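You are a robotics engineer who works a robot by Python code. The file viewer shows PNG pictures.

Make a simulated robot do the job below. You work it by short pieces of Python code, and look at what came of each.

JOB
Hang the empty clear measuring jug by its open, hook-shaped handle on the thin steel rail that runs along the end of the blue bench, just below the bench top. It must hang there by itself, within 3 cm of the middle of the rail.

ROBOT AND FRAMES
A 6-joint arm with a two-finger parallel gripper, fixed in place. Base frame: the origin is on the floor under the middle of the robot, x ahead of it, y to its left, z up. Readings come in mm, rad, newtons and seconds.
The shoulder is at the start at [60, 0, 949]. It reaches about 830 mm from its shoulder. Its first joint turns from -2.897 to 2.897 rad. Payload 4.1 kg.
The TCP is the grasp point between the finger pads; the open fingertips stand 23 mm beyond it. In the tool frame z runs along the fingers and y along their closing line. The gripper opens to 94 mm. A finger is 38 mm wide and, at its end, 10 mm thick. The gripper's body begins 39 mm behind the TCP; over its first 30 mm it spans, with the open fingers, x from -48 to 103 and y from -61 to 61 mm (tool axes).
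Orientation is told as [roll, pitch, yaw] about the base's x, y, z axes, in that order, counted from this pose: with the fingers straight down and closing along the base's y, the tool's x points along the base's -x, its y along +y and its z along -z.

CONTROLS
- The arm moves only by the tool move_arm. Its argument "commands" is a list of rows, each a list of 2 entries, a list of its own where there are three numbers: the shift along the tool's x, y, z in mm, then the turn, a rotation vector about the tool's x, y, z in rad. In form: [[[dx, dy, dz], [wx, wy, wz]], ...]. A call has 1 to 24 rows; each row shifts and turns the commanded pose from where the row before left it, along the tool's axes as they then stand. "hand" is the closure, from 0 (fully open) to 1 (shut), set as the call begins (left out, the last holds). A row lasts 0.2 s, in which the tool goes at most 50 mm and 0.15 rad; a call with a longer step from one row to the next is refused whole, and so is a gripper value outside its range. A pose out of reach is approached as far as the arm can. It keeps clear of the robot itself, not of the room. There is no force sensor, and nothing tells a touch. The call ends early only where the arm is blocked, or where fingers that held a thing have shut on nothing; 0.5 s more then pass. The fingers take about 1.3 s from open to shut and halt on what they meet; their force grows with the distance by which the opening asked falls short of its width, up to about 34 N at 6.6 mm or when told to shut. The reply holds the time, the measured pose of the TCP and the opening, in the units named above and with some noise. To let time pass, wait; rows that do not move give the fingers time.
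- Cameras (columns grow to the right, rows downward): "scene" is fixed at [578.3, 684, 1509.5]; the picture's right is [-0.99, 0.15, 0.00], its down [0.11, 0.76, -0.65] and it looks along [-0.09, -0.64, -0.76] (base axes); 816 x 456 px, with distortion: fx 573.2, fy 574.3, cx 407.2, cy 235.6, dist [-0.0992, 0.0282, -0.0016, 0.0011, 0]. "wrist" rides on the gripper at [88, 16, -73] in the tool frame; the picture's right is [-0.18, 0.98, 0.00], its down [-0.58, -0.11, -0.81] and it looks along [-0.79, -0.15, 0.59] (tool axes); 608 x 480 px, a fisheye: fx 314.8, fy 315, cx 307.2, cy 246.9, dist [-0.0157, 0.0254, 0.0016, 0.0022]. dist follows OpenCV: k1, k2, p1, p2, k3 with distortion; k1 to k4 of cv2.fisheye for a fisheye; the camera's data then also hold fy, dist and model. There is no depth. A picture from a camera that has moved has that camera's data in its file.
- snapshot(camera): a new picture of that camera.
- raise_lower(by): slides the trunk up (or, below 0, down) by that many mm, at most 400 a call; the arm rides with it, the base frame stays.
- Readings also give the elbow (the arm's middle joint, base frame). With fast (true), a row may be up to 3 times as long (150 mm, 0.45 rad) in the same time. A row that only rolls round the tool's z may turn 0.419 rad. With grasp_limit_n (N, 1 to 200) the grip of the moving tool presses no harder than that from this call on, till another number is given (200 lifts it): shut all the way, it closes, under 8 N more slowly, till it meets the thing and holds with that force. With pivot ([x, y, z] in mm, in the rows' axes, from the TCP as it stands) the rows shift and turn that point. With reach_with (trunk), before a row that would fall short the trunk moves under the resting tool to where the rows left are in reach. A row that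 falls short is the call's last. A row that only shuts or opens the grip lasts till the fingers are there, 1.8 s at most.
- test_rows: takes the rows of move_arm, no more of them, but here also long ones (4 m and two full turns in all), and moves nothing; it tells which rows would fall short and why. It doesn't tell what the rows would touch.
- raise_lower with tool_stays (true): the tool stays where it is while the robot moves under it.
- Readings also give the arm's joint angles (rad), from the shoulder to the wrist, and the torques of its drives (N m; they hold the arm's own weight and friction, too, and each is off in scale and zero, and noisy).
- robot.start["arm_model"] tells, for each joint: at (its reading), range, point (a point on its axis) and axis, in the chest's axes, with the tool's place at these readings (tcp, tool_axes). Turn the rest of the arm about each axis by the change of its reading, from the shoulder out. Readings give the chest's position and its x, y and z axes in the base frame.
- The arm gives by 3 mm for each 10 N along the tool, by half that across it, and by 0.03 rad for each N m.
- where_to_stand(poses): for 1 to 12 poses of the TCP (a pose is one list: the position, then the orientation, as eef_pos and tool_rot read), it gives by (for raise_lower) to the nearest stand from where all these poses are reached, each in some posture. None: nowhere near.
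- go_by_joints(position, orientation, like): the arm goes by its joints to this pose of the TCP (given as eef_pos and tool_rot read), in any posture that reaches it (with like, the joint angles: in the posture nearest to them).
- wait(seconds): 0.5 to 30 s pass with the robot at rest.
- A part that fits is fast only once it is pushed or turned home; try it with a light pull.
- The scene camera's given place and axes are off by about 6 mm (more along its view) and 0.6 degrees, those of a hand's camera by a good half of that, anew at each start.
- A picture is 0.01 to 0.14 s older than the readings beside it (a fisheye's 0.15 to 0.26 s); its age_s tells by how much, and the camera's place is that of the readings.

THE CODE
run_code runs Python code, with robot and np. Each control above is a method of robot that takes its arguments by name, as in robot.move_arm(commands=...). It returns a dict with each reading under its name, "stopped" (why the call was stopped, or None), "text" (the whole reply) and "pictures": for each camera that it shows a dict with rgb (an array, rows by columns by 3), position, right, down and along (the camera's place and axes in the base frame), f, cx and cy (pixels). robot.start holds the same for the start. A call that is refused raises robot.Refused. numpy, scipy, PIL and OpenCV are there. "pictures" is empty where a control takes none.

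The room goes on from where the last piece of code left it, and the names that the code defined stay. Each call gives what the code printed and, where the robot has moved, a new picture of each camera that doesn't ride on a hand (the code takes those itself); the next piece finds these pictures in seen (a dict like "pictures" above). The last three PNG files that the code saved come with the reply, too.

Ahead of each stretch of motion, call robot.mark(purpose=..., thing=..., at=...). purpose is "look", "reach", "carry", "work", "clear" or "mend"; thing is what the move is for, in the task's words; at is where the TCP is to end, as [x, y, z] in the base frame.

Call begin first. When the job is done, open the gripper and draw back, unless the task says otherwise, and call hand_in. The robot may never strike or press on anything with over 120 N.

Request:
begin()

```text
The code runs in /workdir/runs/start0.
t: 0.0
eef_pos: [449.3, -141.6, 1131.9]
tool_rot: [0.002, 0.001, 0.002]
gripper_width: 94.1
joint angles: [0.349, 0.141, 0.0, 1.372, 0.0, 1.628, -0.349]
joint torques: [-0.24, -10.89, -0.35, -7.55, 0.07, 0.09, 0.11]
elbow: [133.6, -25.9, 1256.7]
trunk travel left (down, up): [-379.0, 211.0]
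chest position: [-0.9, 1.4, 949.9]
chest axes: [[1.0, 0.0004, 0.0], [-0.0004, 1.0, 0.0], [0.0, 0.0, 1.0]]
at 0 s; pictures: scene
```

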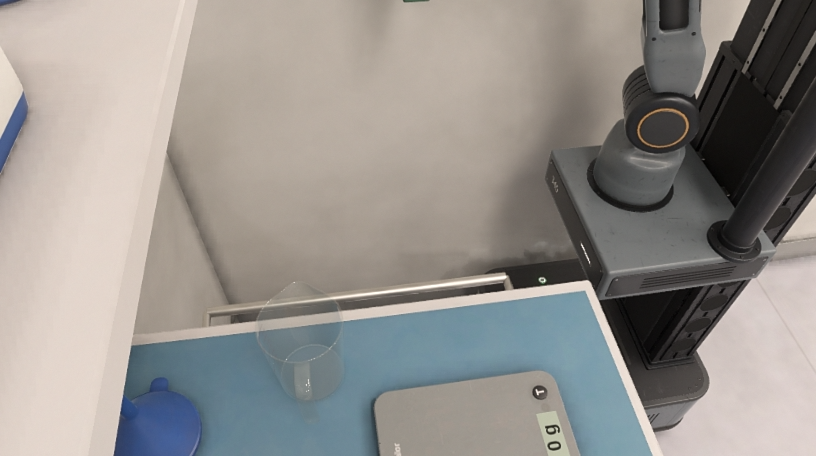

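```python
from PIL import Image
import cv2, json
print({k:(v if k!='pictures' else None) for k,v in robot.start.items()})
s=robot.snapshot(camera='scene'); w=robot.snapshot(camera='wrist')
print(s['text']); print(w['text'])
S0=s['pictures']['scene']; W0=w['pictures']['wrist']
for P in (S0,W0): print({k:v for k,v in P.items() if k!='rgb'})
Image.fromarray(S0['rgb']).resize((1632,912),Image.BICUBIC).save('s.png')
Image.fromarray(S0['rgb'][260:456,180:400]).resize((1320,1176),Image.BICUBIC).save('sz.png')
Image.fromarray(W0['rgb']).resize((1216,960),Image.BICUBIC).save('w.png')
```

```text
{'stopped': None, 'text': 't: 0.0\neef_pos: [449.3, -141.6, 1131.9]\ntool_rot: [0.002, 0.001, 0.002]\ngripper_width: 94.1\njoint angles: [0.349, 0.141, 0.0, 1.372, 0.0, 1.628, -0.349]\njoint torques: [-0.24, -10.89, -0.35, -7.55, 0.07, 0.09, 0.11]\nelbow: [133.6, -25.9, 1256.7]\ntrunk travel left (down, up): [-379.0, 211.0]\nchest position: [-0.9, 1.4, 949.9]\nchest axes: [[1.0, 0.0004, 0.0], [-0.0004, 1.0, 0.0], [0.0, 0.0, 1.0]]', 't': 0.0, 'eef_pos': [449.3, -141.6, 1131.9], 'tool_rot': [0.002, 0.001, 0.002], 'gripper_width': 94.1, 'joint angles': [0.349, 0.141, 0.0, 1.372, 0.0, 1.628, -0.349], 'joint torques': [-0.24, -10.89, -0.35, -7.55, 0.07, 0.09, 0.11], 'elbow': [133.6, -25.9, 1256.7], 'trunk travel left (down, up)': [-379.0, 211.0], 'chest position': [-0.9, 1.4, 949.9], 'chest axes': [[1.0, 0.0004, 0.0], [-0.0004, 1.0, 0.0], [0.0, 0.0, 1.0]], 'pictures': None, 'arm_model': {'at': [0.34854, 0.14085, 0.0, 1.37183, 0.0, 1.62892, -0.34907], 'range': [[-2.86234, 2.86234], [-1.46608, 2.05949], [0.0, 0.0], [0.03491, 2.56563], [-2.86234, 2.86234], [-2.00713, 2.00713], [-3.00197, 3.00197]], 'point': [[60.0, 0.0, -160.8], [60.0, 0.0, 0.1], [72.4, -4.5, 92.8], [134.9, -27.3, 304.1], [234.0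, -63.3, 346.5], [449.0, -141.4, 359.8], [449.0, -141.4, 289.8]], 'axis': [[0.0, 0.0, -1.0], [0.3416, 0.9398, 0.0], [0.0, 0.0, 0.0], [0.3416, 0.9398, 0.0], [0.9383, -0.341, 0.0582], [0.3416, 0.9398, 0.0], [0.0, 0.0, -1.0]], 'slides': [False, False, False, False, False, False, False], 'tcp': [449.0, -141.4, 182.8], 'tool_axes': [[-1.0, -0.0004, 0.0], [-0.0004, 1.0, 0.0], [0.0, 0.0, -1.0]]}}
taken
taken
{'position': array([ 578.3,  684. , 1509.5]), 'right': array([-0.9892,  0.1466,  0.    ]), 'down': array([ 0.1119,  0.7554, -0.6456]), 'along': array([-0.0946, -0.6386, -0.7637]), 'f': 573.2, 'cx': 407.2, 'cy': 235.6, 'fy': 574.3, 'dist': array([-0.0992,  0.0282, -0.0016,  0.0011,  0.    ]), 'model': 'radial', 'age_s': 0.061}
{'position': array([ 361.8, -125.3, 1204.6]), 'right': array([ 1.830e-01,  9.831e-01, -3.000e-04]), 'down': array([ 0.5801, -0.1078,  0.8073]), 'along': array([ 0.7937, -0.148 , -0.59  ]), 'f': 314.8, 'cx': 307.2, 'cy': 246.9, 'fy': 315.0, 'dist': array([-0.0157,  0.0254,  0.0016,  0.0022]), 'model': 'fisheye', 'age_s': 0.184}
at 0 s; pictures: s.png, sz.png, w.png
```

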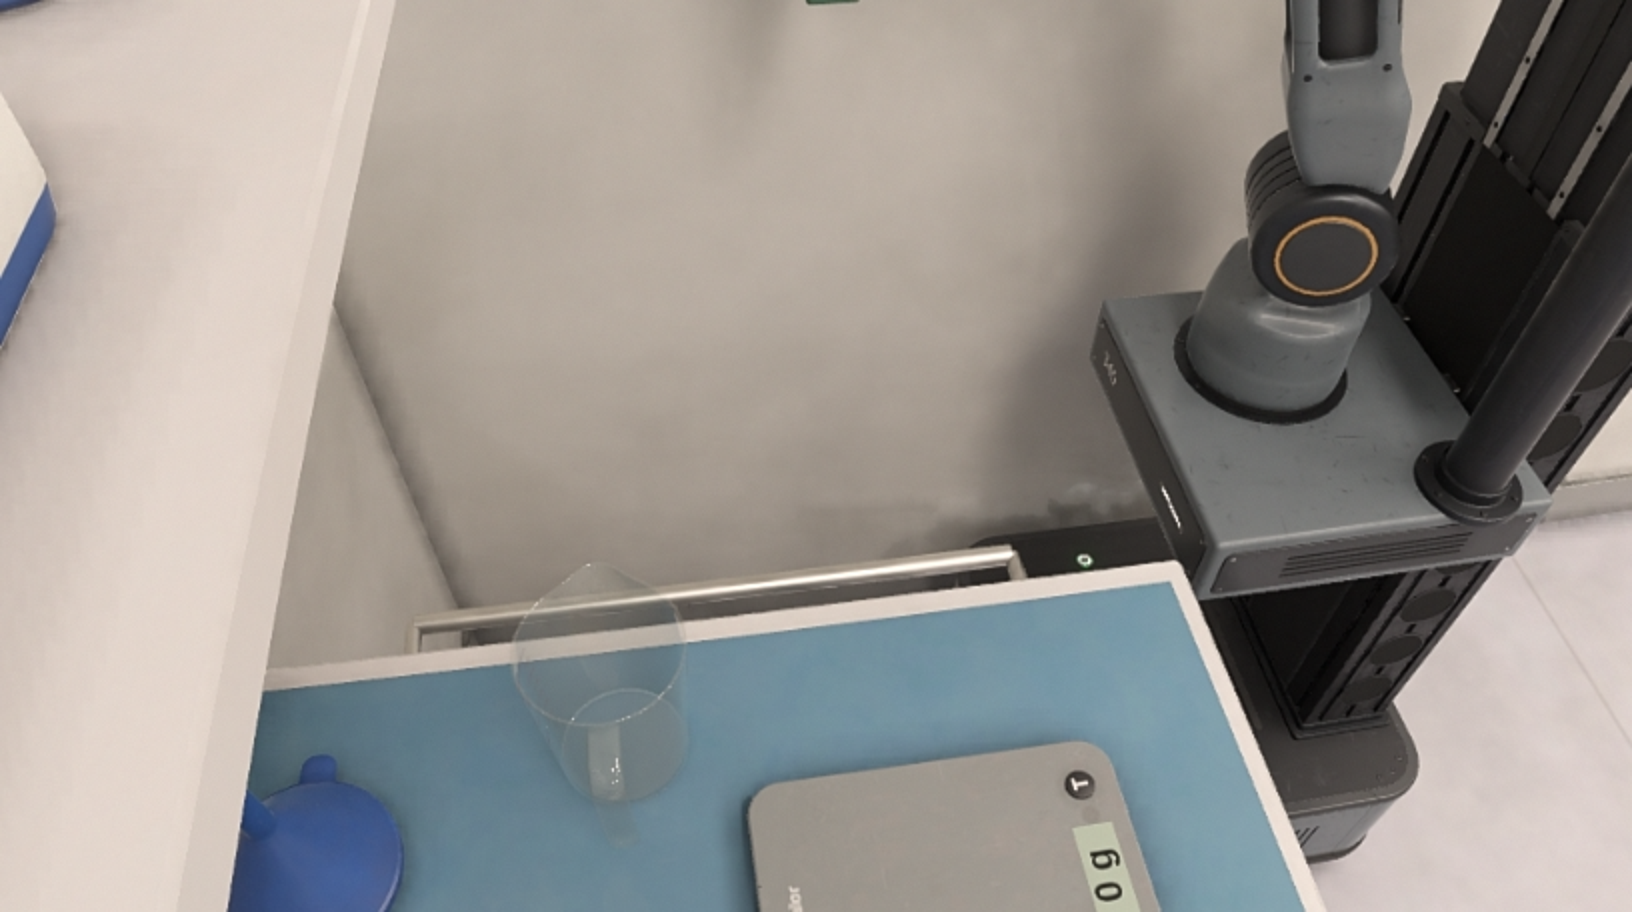

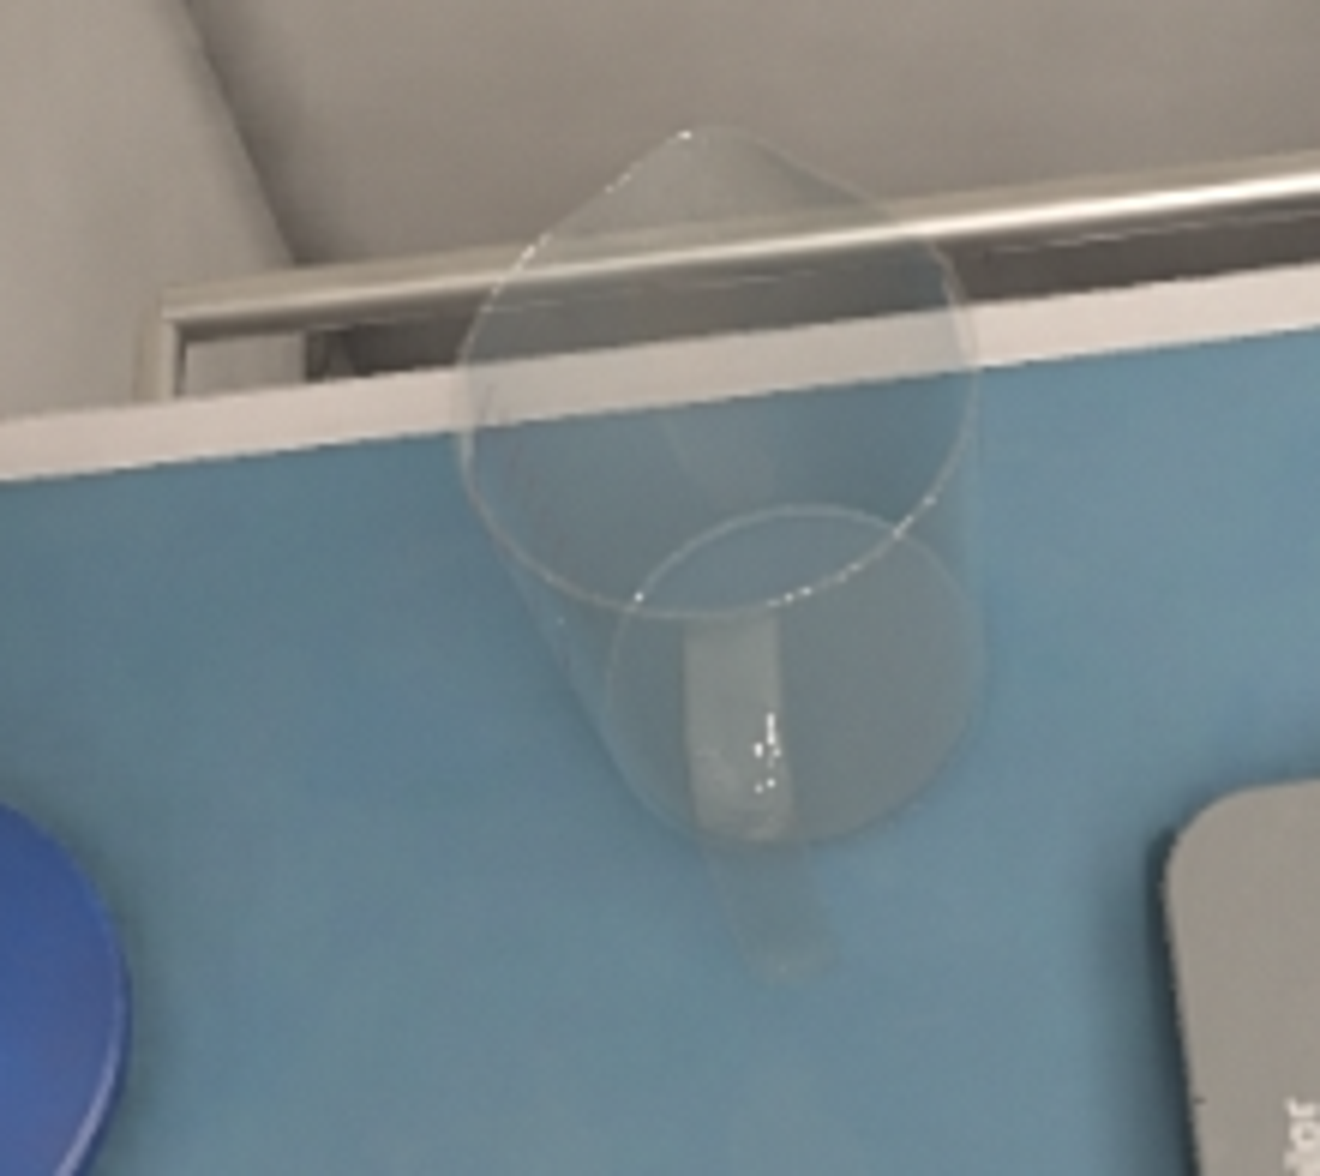

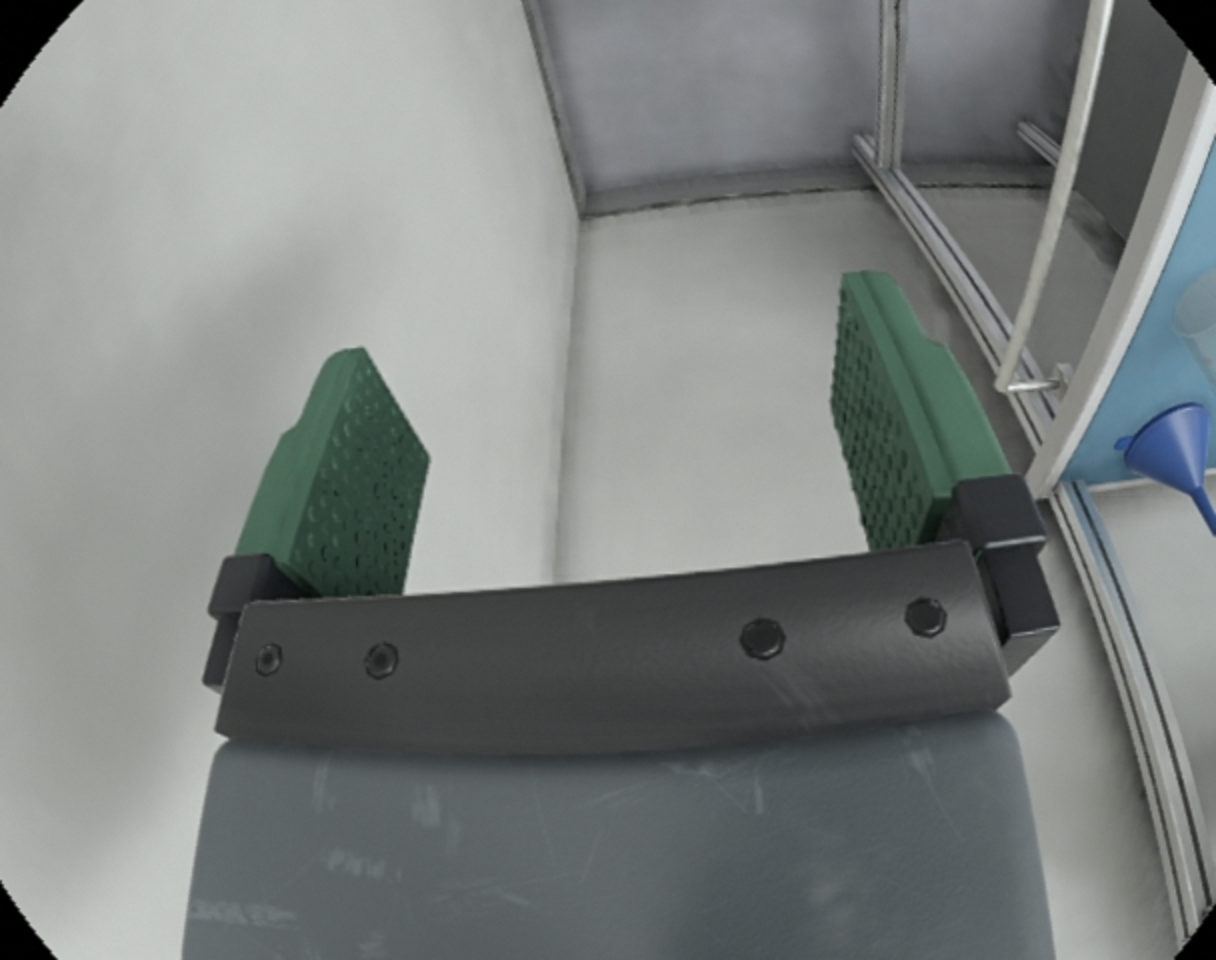

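```python
from scipy.spatial.transform import Rotation as Rot
from scipy.optimize import least_squares
def camR(P):
    R=np.array([P['right'],P['down'],P['along']],float).T
    u,_,vt=np.linalg.svd(R); return u@vt
def Kof(P): return np.array([[P['f'],0,P['cx']],[0,P['fy'],P['cy']],[0,0,1.]])
def ray(P,uv):
    p=np.array(uv,float).reshape(-1,1,2)
    if P['model']=='fisheye': n=cv2.fisheye.undistortPoints(p,Kof(P),np.array(P['dist'],float))
    else: n=cv2.undistortPoints(p,Kof(P),np.array(P['dist'],float))
    n=n.reshape(-1,2); d=np.c_[n,np.ones(len(n))]@camR(P).T
    d/=np.linalg.norm(d,axis=1)[:,None]
    return d[0] if np.ndim(uv)==1 else d
def proj(P,X):
    X=np.array(X,float); c=(X.reshape(-1,3)-P['position'])@camR(P)
    if P['model']=='fisheye':
        r=np.hypot(c[:,0],c[:,1]); th=np.arctan2(r,c[:,2]); k=P['dist']
        td=th*(1+k[0]*th**2+k[1]*th**4+k[2]*th**6+k[3]*th**8); s=td/np.maximum(r,1e-9)
        o=np.c_[P['f']*c[:,0]*s+P['cx'],P['fy']*c[:,1]*s+P['cy']]
    else:
        o=cv2.projectPoints(c.reshape(-1,1,3),np.zeros(3),np.zeros(3),Kof(P),np.array(P['dist'],float))[0].reshape(-1,2)
    return o[0] if X.ndim==1 else o
def tri(obs):
    A=np.zeros((3,3));b=np.zeros(3)
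    for P,uv in obs:
        d=ray(P,uv);M=np.eye(3)-np.outer(d,d);A+=M;b+=M@P['position']
    X=np.linalg.solve(A,b)
    return X.round(1),[ (proj(P,X)-uv).round(1) for P,uv in obs]
def onz(P,uv,z):
    d=ray(P,uv); return P['position']+d*(z-P['position'][2])/d[2]
def avg(cam,n=8):
    L=[robot.snapshot(camera=cam)['pictures'][cam] for i in range(n)]
    P=dict(L[-1]); P['rgb']=np.mean([l['rgb'].astype(float) for l in L],0)
    for k in ('position','right','down','along'): P[k]=np.mean([l[k] for l in L],0)
    return P
def crop(P,x0,y0,x1,y1,sc,name,pts=None,stretch=False,grid=10):
    a=np.array(P['rgb'],np.float32)[y0:y1,x0:x1]
    if stretch:
        lo,hi=np.percentile(a,1,axis=(0,1)),np.percentile(a,99,axis=(0,1)); a=((a-lo)/(hi-lo)*255).astype(np.float32)
    a=cv2.resize(a,None,fx=sc,fy=sc,interpolation=cv2.INTER_CUBIC).clip(0,255).astype(np.uint8).copy()
    for x in range((x0//grid+1)*grid,x1,grid):
        X=int((x-x0+.5)*sc); cv2.line(a,(X,0),(X,8),(255,255,0),1); cv2.putText(a,str(x),(X-12,20),0,.4,(255,255,0),1)
    for y in range((y0//grid+1)*grid,y1,grid):
        Y=int((y-y0+.5)*sc); cv2.line(a,(0,Y),(8,Y),(255,255,0),1); cv2.putText(a,str(y),(10,Y+4),0,.4,(255,255,0),1)
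    if pts is not None:
        for u,v in pts:
            if np.isfinite(u) and abs(u)<5000 and abs(v)<5000: cv2.circle(a,(int((u-x0+.5)*sc),int((v-y0+.5)*sc)),1,(255,0,0),-1)
    Image.fromarray(a).save(name)
S0=avg('scene',12);W0=avg('wrist',12)
crop(W0,470,0,608,280,4,'w.png',grid=20)
crop(S0,240,270,360,440,7,'sz.png',stretch=True)
crop(S0,110,290,260,456,6,'s.png')
print(tri([(S0,(208,312)),(W0,(501,192))]))
print(tri([(S0,(160,380)),(W0,(558,221))]))
```

```text
(array([803.6, 190.5, 793.7]), [array([0.9, 0.6]), array([-0.3,  0.7])])
(array([840.1, 326.5, 854. ]), [array([0.5, 0.3]), array([-0.1,  0.3])])
at 0 s; pictures: w.png, sz.png, s.png
```

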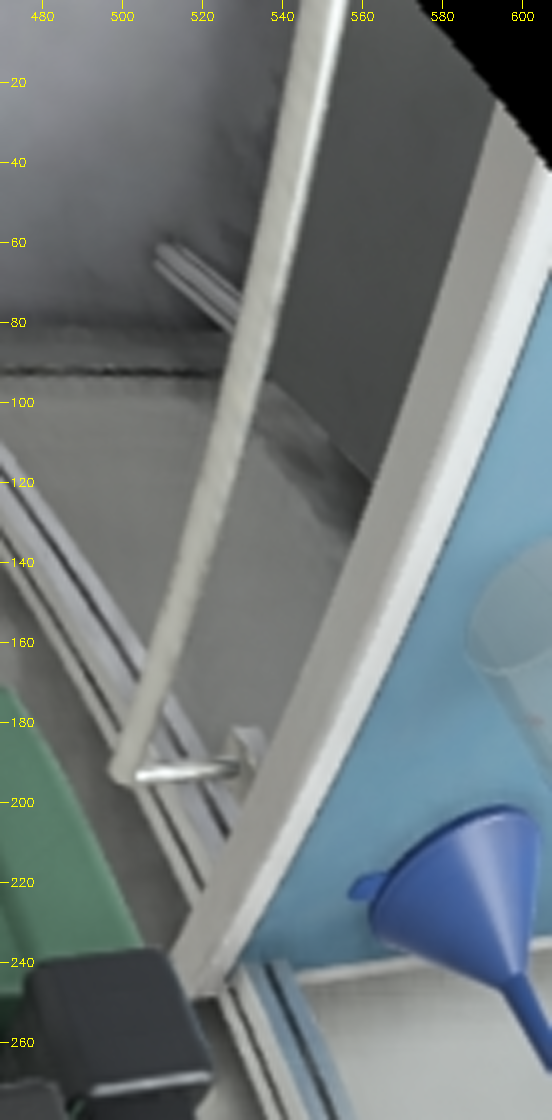

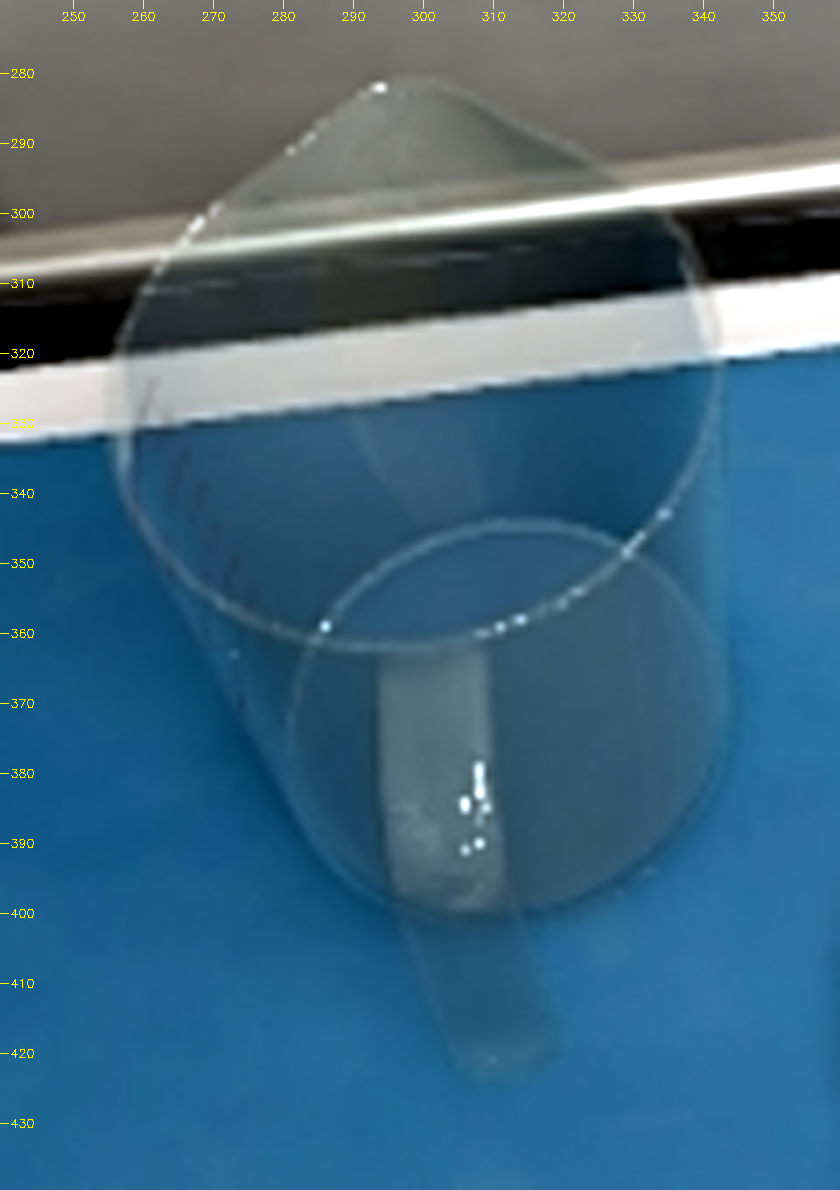

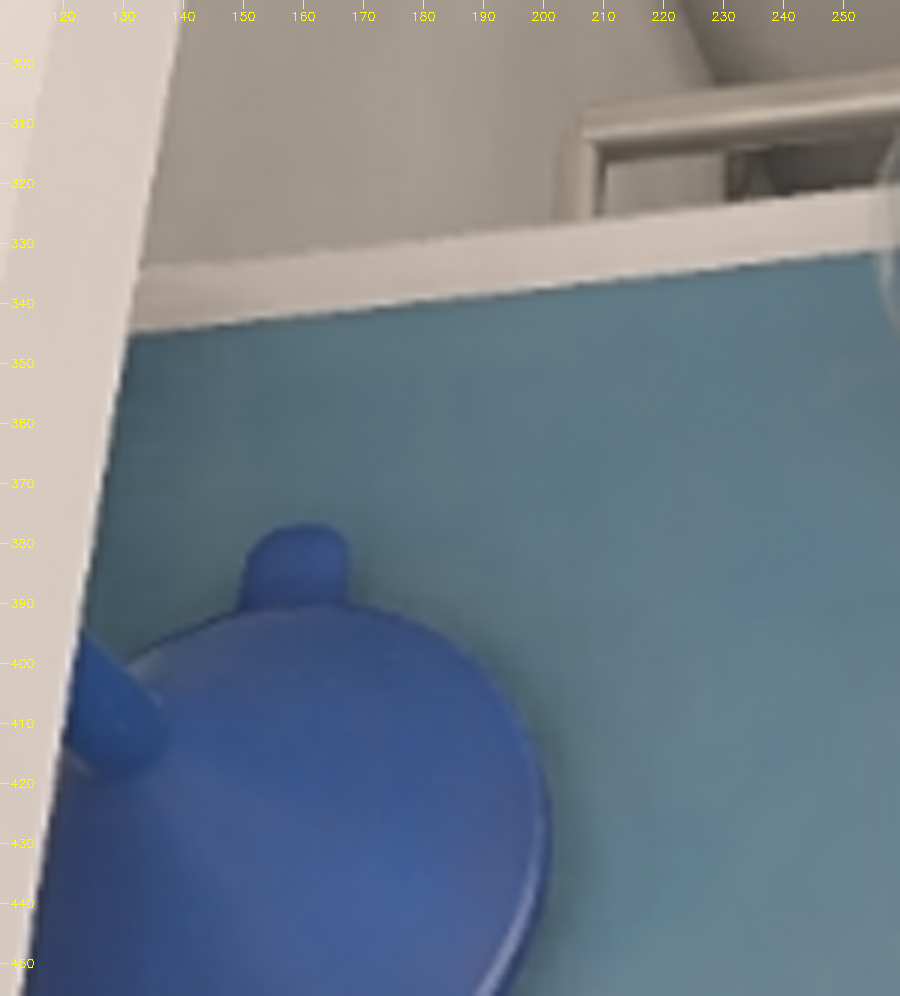

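```python
for uv in [(135,334),(240,322.3),(360,308.5),(589,281),(660,455),(135,345),(586,291)]: print('bench',uv,onz(S0,uv,852).round(1))
for uv in [(604,40),(524,243)]: print('benchW',uv,onz(W0,uv,852).round(1))
for uv in [(206,311),(350,295),(507,276)]: print('rail',uv,onz(S0,uv,794).round(1))
for uv in [(500.5,192),(529,100),(551,0)]: print('railW',uv,onz(W0,uv,794).round(1))
def circ(p):
    A=np.c_[2*p[:,:2],np.ones(len(p))];s=np.linalg.lstsq(A,(p[:,:2]**2).sum(1),rcond=None)[0];r=np.sqrt(s[2]+s[0]**2+s[1]**2);return s[:2].round(1),round(r,1),(np.linalg.norm(p[:,:2]-s[:2],axis=1)-r).round(1)
base=[(313,344.3),(300,347),(286,359),(281,374),(286,390),(310,400.5),(330,394.5),(341,382),(344,368),(338,354),(329,347.7)]
rim=[(256.5,330),(259,343),(271,356),(296,362),(314,358),(329,348.5),(339,336),(342.3,320),(337,303),(261,309)]
print(circ(np.array([onz(S0,u,854) for u in base])))
for z in (940,950,960,970,980): print(z,circ(np.array([onz(S0,u,z) for u in rim])),onz(S0,(298,280.5),z).round(1),onz(S0,(301.5,363),z-5).round(1),onz(S0,(303,396),z-10).round(1))
for z in (870,880,890,900): print(onz(S0,(312,423),z))
for uv in [(586,155),(592,166),(604,135),(590,145)]: print('baseW',onz(W0,uv,853).round(1))
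for z in (1100,1200,1300): print('shelf',[onz(S0,uv,z).round(0) for uv in [(183,0),(92,456)]])
crop(S0,470,250,620,330,8,'s.png')
```

```text
bench (135, 334) [883.9 251.8 852. ]
bench (240, 322.3) [741.9 252.2 852. ]
bench (360, 308.5) [579.3 253.  852. ]
bench (589, 281) [253.8 255.6 852. ]
bench (660, 455) [255.1 507.8 852. ]
bench (135, 345) [881.4 269.  852. ]
bench (586, 291) [263.9 271.5 852. ]
benchW (604, 40) [458.5 249.3 852. ]
benchW (524, 243) [909.8 263.8 852. ]
rail (206, 311) [808.1 187.3 794. ]
rail (350, 295) [592.1 188.8 794. ]
rail (507, 276) [348.9 189.2 794. ]
railW (500.5, 192) [801.  189.1 794. ]
railW (529, 100) [590.  190.4 794. ]
railW (551, 0) [427.5 191.6 794. ]
(array([647.9, 339.5]), np.float64(39.4), array([-0.4,  0.5,  0.2,  0. ,  0. , -0.6,  0.1,  0.2,  0.5,  0.1, -0.8]))
940 (array([651.2, 320.2]), np.float64(50.5), array([-1.1,  0.1,  0.4,  0.1, -0.1, -0.1,  0.3, -0.2, -0.1,  0.7])) [650.7 259.4 940. ] [650.8 369.9 935. ] [651.3 407.3 930. ]
950 (array([650. , 326.6]), np.float64(49.6), array([-1.1,  0.1,  0.4,  0.1, -0.1, -0.1,  0.3, -0.2, -0.1,  0.7])) [649.5 266.8 950. ] [649.6 375.3 945. ] [650.  412.1 940. ]
960 (array([648.7, 333. ]), np.float64(48.7), array([-1.1,  0.1,  0.4,  0.1, -0.1, -0.1,  0.3, -0.2, -0.1,  0.7])) [648.2 274.3 960. ] [648.3 380.8 955. ] [648.8 416.8 950. ]
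970 (array([647.4, 339.4]), np.float64(47.8), array([-1. ,  0.1,  0.4,  0.1, -0.1, -0.1,  0.3, -0.2, -0.1,  0.7])) [646.9 281.7 970. ] [647.  386.3 965. ] [647.5 421.6 960. ]
980 (array([646.1, 345.8]), np.float64(46.9), array([-1. ,  0.1,  0.4,  0.1, -0.1, -0.1,  0.3, -0.2, -0.1,  0.6])) [645.7 289.2 980. ] [645.8 391.8 975. ] [646.3 426.4 970. ]
[649.828673   413.82742467 870.        ]
[648.71016365 418.05217174 880.        ]
[647.5916543  422.27691882 890.        ]
[646.47314495 426.50166589 900.        ]
baseW [659.3 306.6 853. ]
baseW [685.5 337.2 853. ]
baseW [615.6 328.1 853. ]
baseW [637.2 304.7 853. ]
shelf [array([ 793., -164., 1100.]), array([ 786.,  516., 1100.])]
shelf [array([ 741.,   43., 1200.]), array([ 736.,  557., 1200.])]
shelf [array([ 688.,  250., 1300.]), array([ 685.,  598., 1300.])]
at 0 s; pictures: s.png
```

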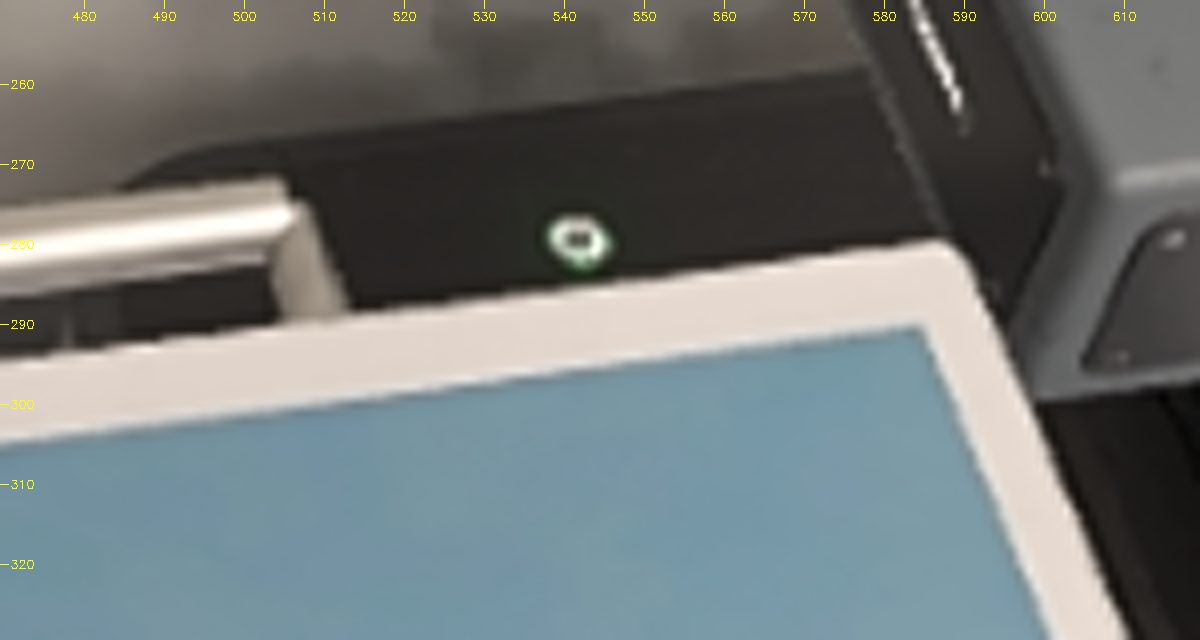

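```python
from scipy.spatial.transform import Slerp
from scipy.interpolate import CubicSpline
R0=np.diag([-1.,1,-1])
def Rof(rpy): return Rot.from_euler('xyz',rpy).as_matrix()@R0
def rpyof(R): return Rot.from_matrix(R@R0).as_euler('xyz')
def Rx(a): return Rot.from_euler('x',a,degrees=True).as_matrix()
def Ry(a): return Rot.from_euler('y',a,degrees=True).as_matrix()
def Rz(a): return Rot.from_euler('z',a,degrees=True).as_matrix()
def rows_of(p,R,poses):
    rows=[]
    for q,Q in poses:
        rows.append([(R.T@(np.array(q)-p)).tolist(),Rot.from_matrix(R.T@Q).as_rotvec().tolist()]); p=np.array(q,float);R=Q
    return rows
def ease(n):
    t=np.arange(1,n+1)/n; return 0.35*t+0.65*(3*t*t-2*t**3)
def seg(p,R,q,Q,n,via=None,e=True):
    p=np.array(p,float);q=np.array(q,float);rv=Rot.from_matrix(R.T@Q).as_rotvec();out=[]
    for s in (ease(n) if e else np.arange(1,n+1)/n):
        x=p+(q-p)*s if via is None else (1-s)**2*p+2*s*(1-s)*np.array(via)+s*s*q
        out.append((x,R@Rot.from_rotvec(rv*s).as_matrix()))
    return out
def mx(rows): return max(np.linalg.norm(r[0]) for r in rows),max(np.linalg.norm(r[1]) for r in rows)
p0=np.array(robot.start['eef_pos']);Rs=Rof(robot.start['tool_rot'])
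cpos=Rs.T@(W0['position']-p0);cR=Rs.T@camR(W0);print(cpos,cR.T)
def wcam(p,R):
    P={k:W0[k] for k in ('f','fy','cx','cy','dist','model')};M=R@cR
    P.update(position=np.array(p)+R@cpos,right=M[:,0],down=M[:,1],along=M[:,2]);return P
Rg=Ry(-4)@Rx(20)@Rz(-90)@R0; print(Rg.round(2))
pg=np.array([604,337.5,966.]); pp=pg+[-3,-8,48]
key={'rimc':[648,339.5,970],'basec':[648,339.5,852],'htop':[648,422,960],'hbot':[648,423,892],'spout':[648,282,970],'railfar':[804,190,794],'railmid':[578,190,794]}
rv=Rot.from_matrix(Rs.T@Rg).as_rotvec()
for p,s in [([480,80,1110],0.1),([500,200,1090],0.2),([520,280,1070],0.25),([540,310,1050],0.35),([560,320,1040],0.5),(pp,1),(pg,1)]:
    P=wcam(p,Rs@Rot.from_rotvec(rv*s).as_matrix()); print(p,s,P['position'].round(),{k:proj(P,v).round().tolist() for k,v in key.items()})
Rf=Rx(50)@Rg
print(robot.test_rows(commands=rows_of(p0,Rs,[([540,310,1050],Rs@Rot.from_rotvec(rv*.35).as_matrix()),(pp,Rg),(pg,Rg),(pg+[0,0,30],Rg),([540,100,980],Rg),([534,70,810],Rf),([534,141,745],Rf),([534,40,830],Rf)]))['text'])
for uv in [(600,470),(560,330),(291,108),(285,200)]:
    d=ray(W0,uv);print(uv,(W0['position']+d*(920-W0['position'][0])/d[0]).round(),onz(W0,uv,0).round())
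```

```text
[ 87.53988128  16.62015923 -72.5794013 ] [[-0.18501601  0.98273331  0.00207744]
 [-0.5790901  -0.10731499 -0.80816963]
 [-0.79399227 -0.15072734  0.58894613]]
[[-0.02  1.    0.07]
 [ 0.94  0.    0.34]
 [ 0.34  0.07 -0.94]]
[480, 80, 1110] 0.1 [ 397.  107. 1185.] {'rimc': [571.0, 177.0], 'basec': [523.0, 121.0], 'htop': [615.0, 161.0], 'hbot': [585.0, 129.0], 'spout': [531.0, 186.0], 'railfar': [422.0, 193.0], 'railmid': [405.0, 75.0]}
[500, 200, 1090] 0.2 [ 424.  237. 1168.] {'rimc': [508.0, 178.0], 'basec': [460.0, 117.0], 'htop': [570.0, 146.0], 'hbot': [535.0, 112.0], 'spout': [455.0, 198.0], 'railfar': [379.0, 209.0], 'railmid': [319.0, 96.0]}
[520, 280, 1070] 0.25 [ 448.  321. 1150.] {'rimc': [445.0, 202.0], 'basec': [405.0, 132.0], 'htop': [522.0, 156.0], 'hbot': [487.0, 118.0], 'spout': [384.0, 229.0], 'railfar': [345.0, 229.0], 'railmid': [259.0, 126.0]}
[540, 310, 1050] 0.35 [ 477.  359. 1132.] {'rimc': [428.0, 209.0], 'basec': [386.0, 135.0], 'htop': [512.0, 143.0], 'hbot': [471.0, 105.0], 'spout': [365.0, 247.0], 'railfar': [351.0, 241.0], 'railmid': [241.0, 151.0]}
[560, 320, 1040] 0.5 [ 512.  378. 1127.] {'rimc': [427.0, 195.0], 'basec': [380.0, 125.0], 'htop': [504.0, 100.0], 'hbot': [457.0, 72.0], 'spout': [370.0, 249.0], 'railfar': [378.0, 244.0], 'railmid': [243.0, 174.0]}
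[ 601.   329.5 1014. ] 1 [ 611.  387. 1113.] {'rimc': [400.0, 152.0], 'basec': [361.0, 112.0], 'htop': [374.0, -17.0], 'hbot': [353.0, 5.0], 'spout': [403.0, 250.0], 'railfar': [483.0, 213.0], 'railmid': [308.0, 239.0]}
[604.  337.5 966. ] 1 [ 614.  395. 1065.] {'rimc': [428.0, 213.0], 'basec': [369.0, 135.0], 'htop': [399.0, -27.0], 'hbot': [363.0, 4.0], 'spout': [421.0, 322.0], 'railfar': [498.0, 239.0], 'railmid': [307.0, 269.0]}
every row is in reach
(600, 470) [ 920.  291. 1342.] [-4542. -3785.     0.]
(560, 330) [ 920.  279. 1061.] [5030. 3252.    0.]
(291, 108) [ 920. -291.  138.] [ 992. -313.    0.]
(285, 200) [ 920. -288.  632.] [1536. -467.    0.]
at 0 s; pictures: scene
```

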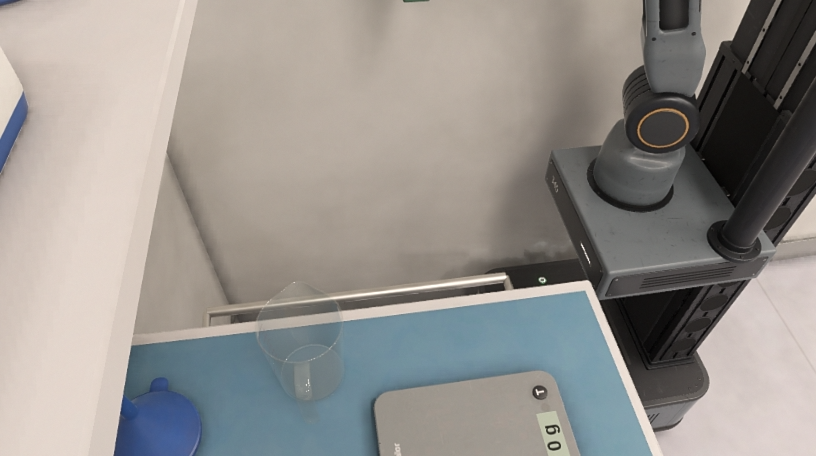

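```python
cur=[p0.copy(),Rs.copy()]
def go(poses,**kw):
    rows=rows_of(cur[0],cur[1],poses); print('max step',mx(rows))
    r=robot.move_arm(commands=rows,**kw); print(r['text'])
    cur[0],cur[1]=np.array(poses[-1][0]),poses[-1][1]
    print('err',(np.array(r['eef_pos'])-cur[0]).round(1),Rot.from_matrix(Rof(r['tool_rot'])@cur[1].T).as_rotvec().round(3),r['stopped'])
    return r
robot.mark(purpose='reach',thing='clear measuring jug',at=pg.tolist())
R1=Rs@Rot.from_rotvec(rv*.3).as_matrix()
r=go(seg(p0,Rs,[530,285,1055],R1,13,via=[470,100,1110]),hand=0.55)
W1=avg('wrist',12);S1=avg('scene',12)
crop(W1,0,0,608,480,2,'w.png',grid=50)
crop(W1,340,60,580,280,5,'wz.png',grid=20,stretch=True)
```

```text
max step (np.float64(44.95425067264442), np.float64(0.0485942329931034))
t: 3.1
eef_pos: [528.7, 284.3, 1053.0]
tool_rot: [0.08, 0.086, -0.457]
gripper_width: 42.0
joint angles: [-0.51, 0.614, 0.0, 0.927, 0.113, 1.583, 0.974]
joint torques: [-0.31, -17.44, -0.27, -7.58, 0.33, -0.05, 0.05]
elbow: [244.0, 101.3, 1184.5]
joints allow a turn about the tool's z of: [1.92, -3.84]
trunk travel left (down, up): [-379.0, 211.0]
chest position: [-1.0, 1.4, 949.9]
chest axes: [[1.0, 0.0, 0.0001], [0.0, 1.0, 0.0], [-0.0001, 0.0, 1.0]]
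err [-1.3 -0.7 -2. ] [-0.002 -0.     0.001] None
at 3 s; pictures: scene, w.png, wz.png
```

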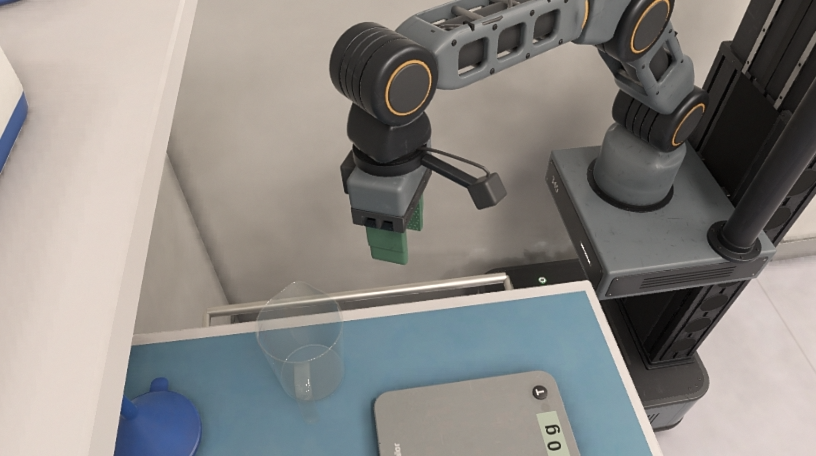

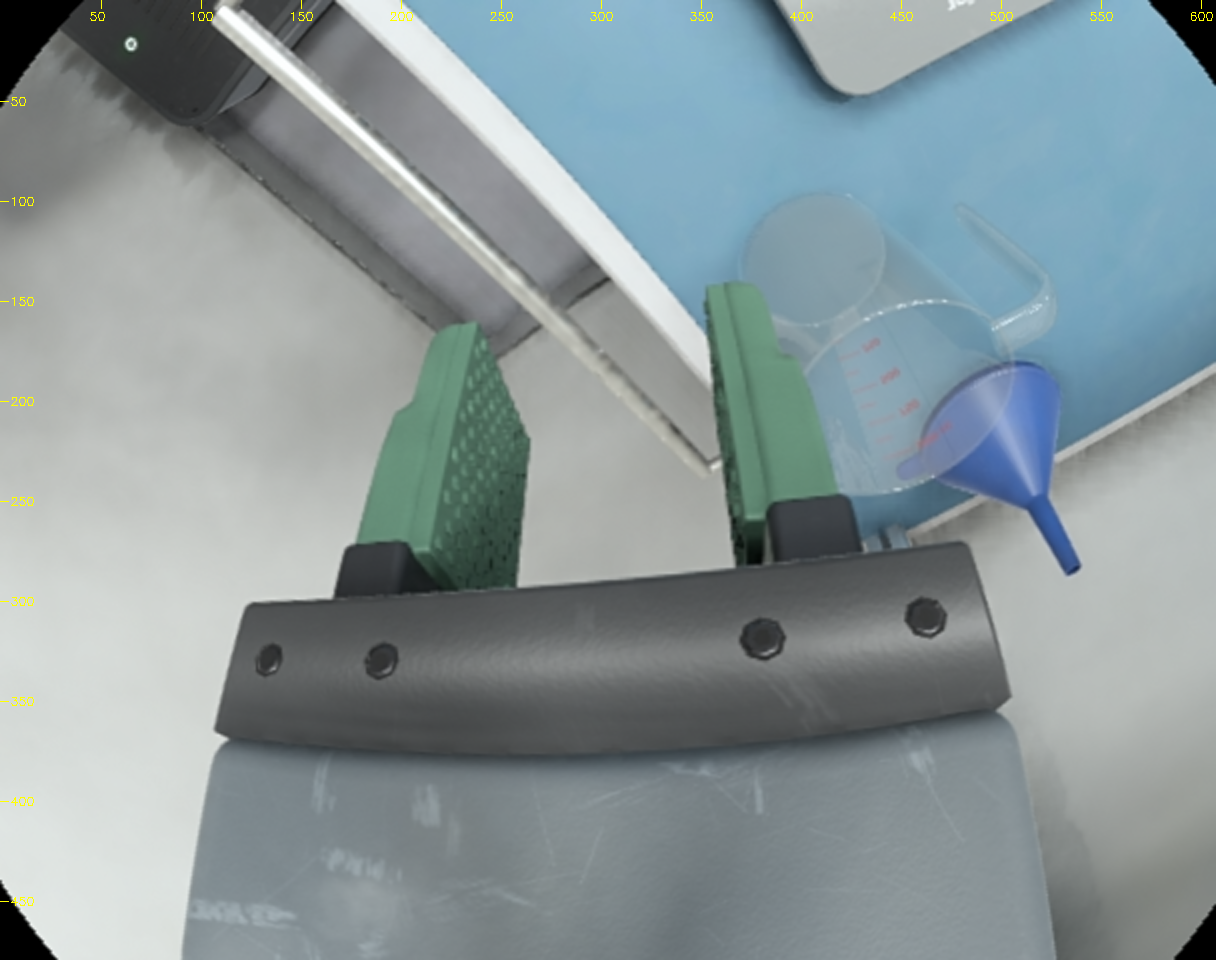

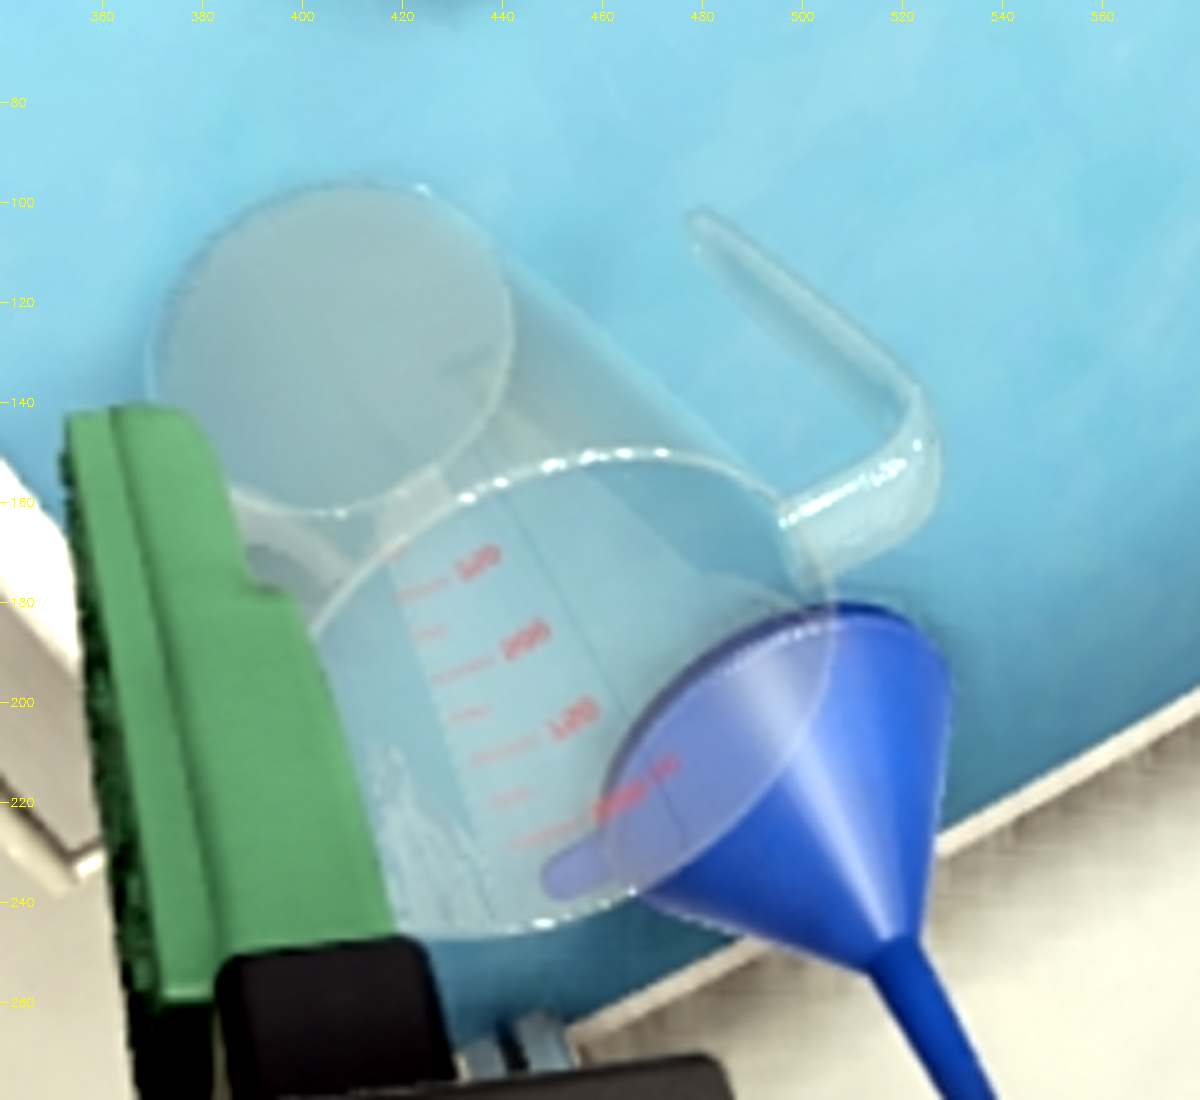

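```python
r1=r
crop(W1,90,0,250,130,7,'a.png')
crop(W1,240,110,380,250,7,'b.png')
pm=np.array(r1['eef_pos']);Rm=Rof(r1['tool_rot'])
pts=[pm+Rm@np.array([sx*19,sy*y,23]) for sx in(-1,1) for sy in (-1,1) for y in (21,31)]
crop(S1,340,190,440,280,10,'c.png',pts=proj(S1,pts))
print(proj(S1,pts).round(1));print(proj(W1,pts).round(1))
```

```text
[[389.6 223.4]
 [392.6 217.6]
 [376.7 249.1]
 [373.5 255.6]
 [422.  229.3]
 [424.6 223.3]
 [410.3 255.7]
 [407.4 262.4]]
[[269.6 220.9]
 [249.6 223.5]
 [359.4 210. ]
 [381.1 207.6]
 [243.5 158.3]
 [220.1 163. ]
 [352.5 141.5]
 [379.3 138.6]]
at 3 s; pictures: a.png, b.png, c.png
```

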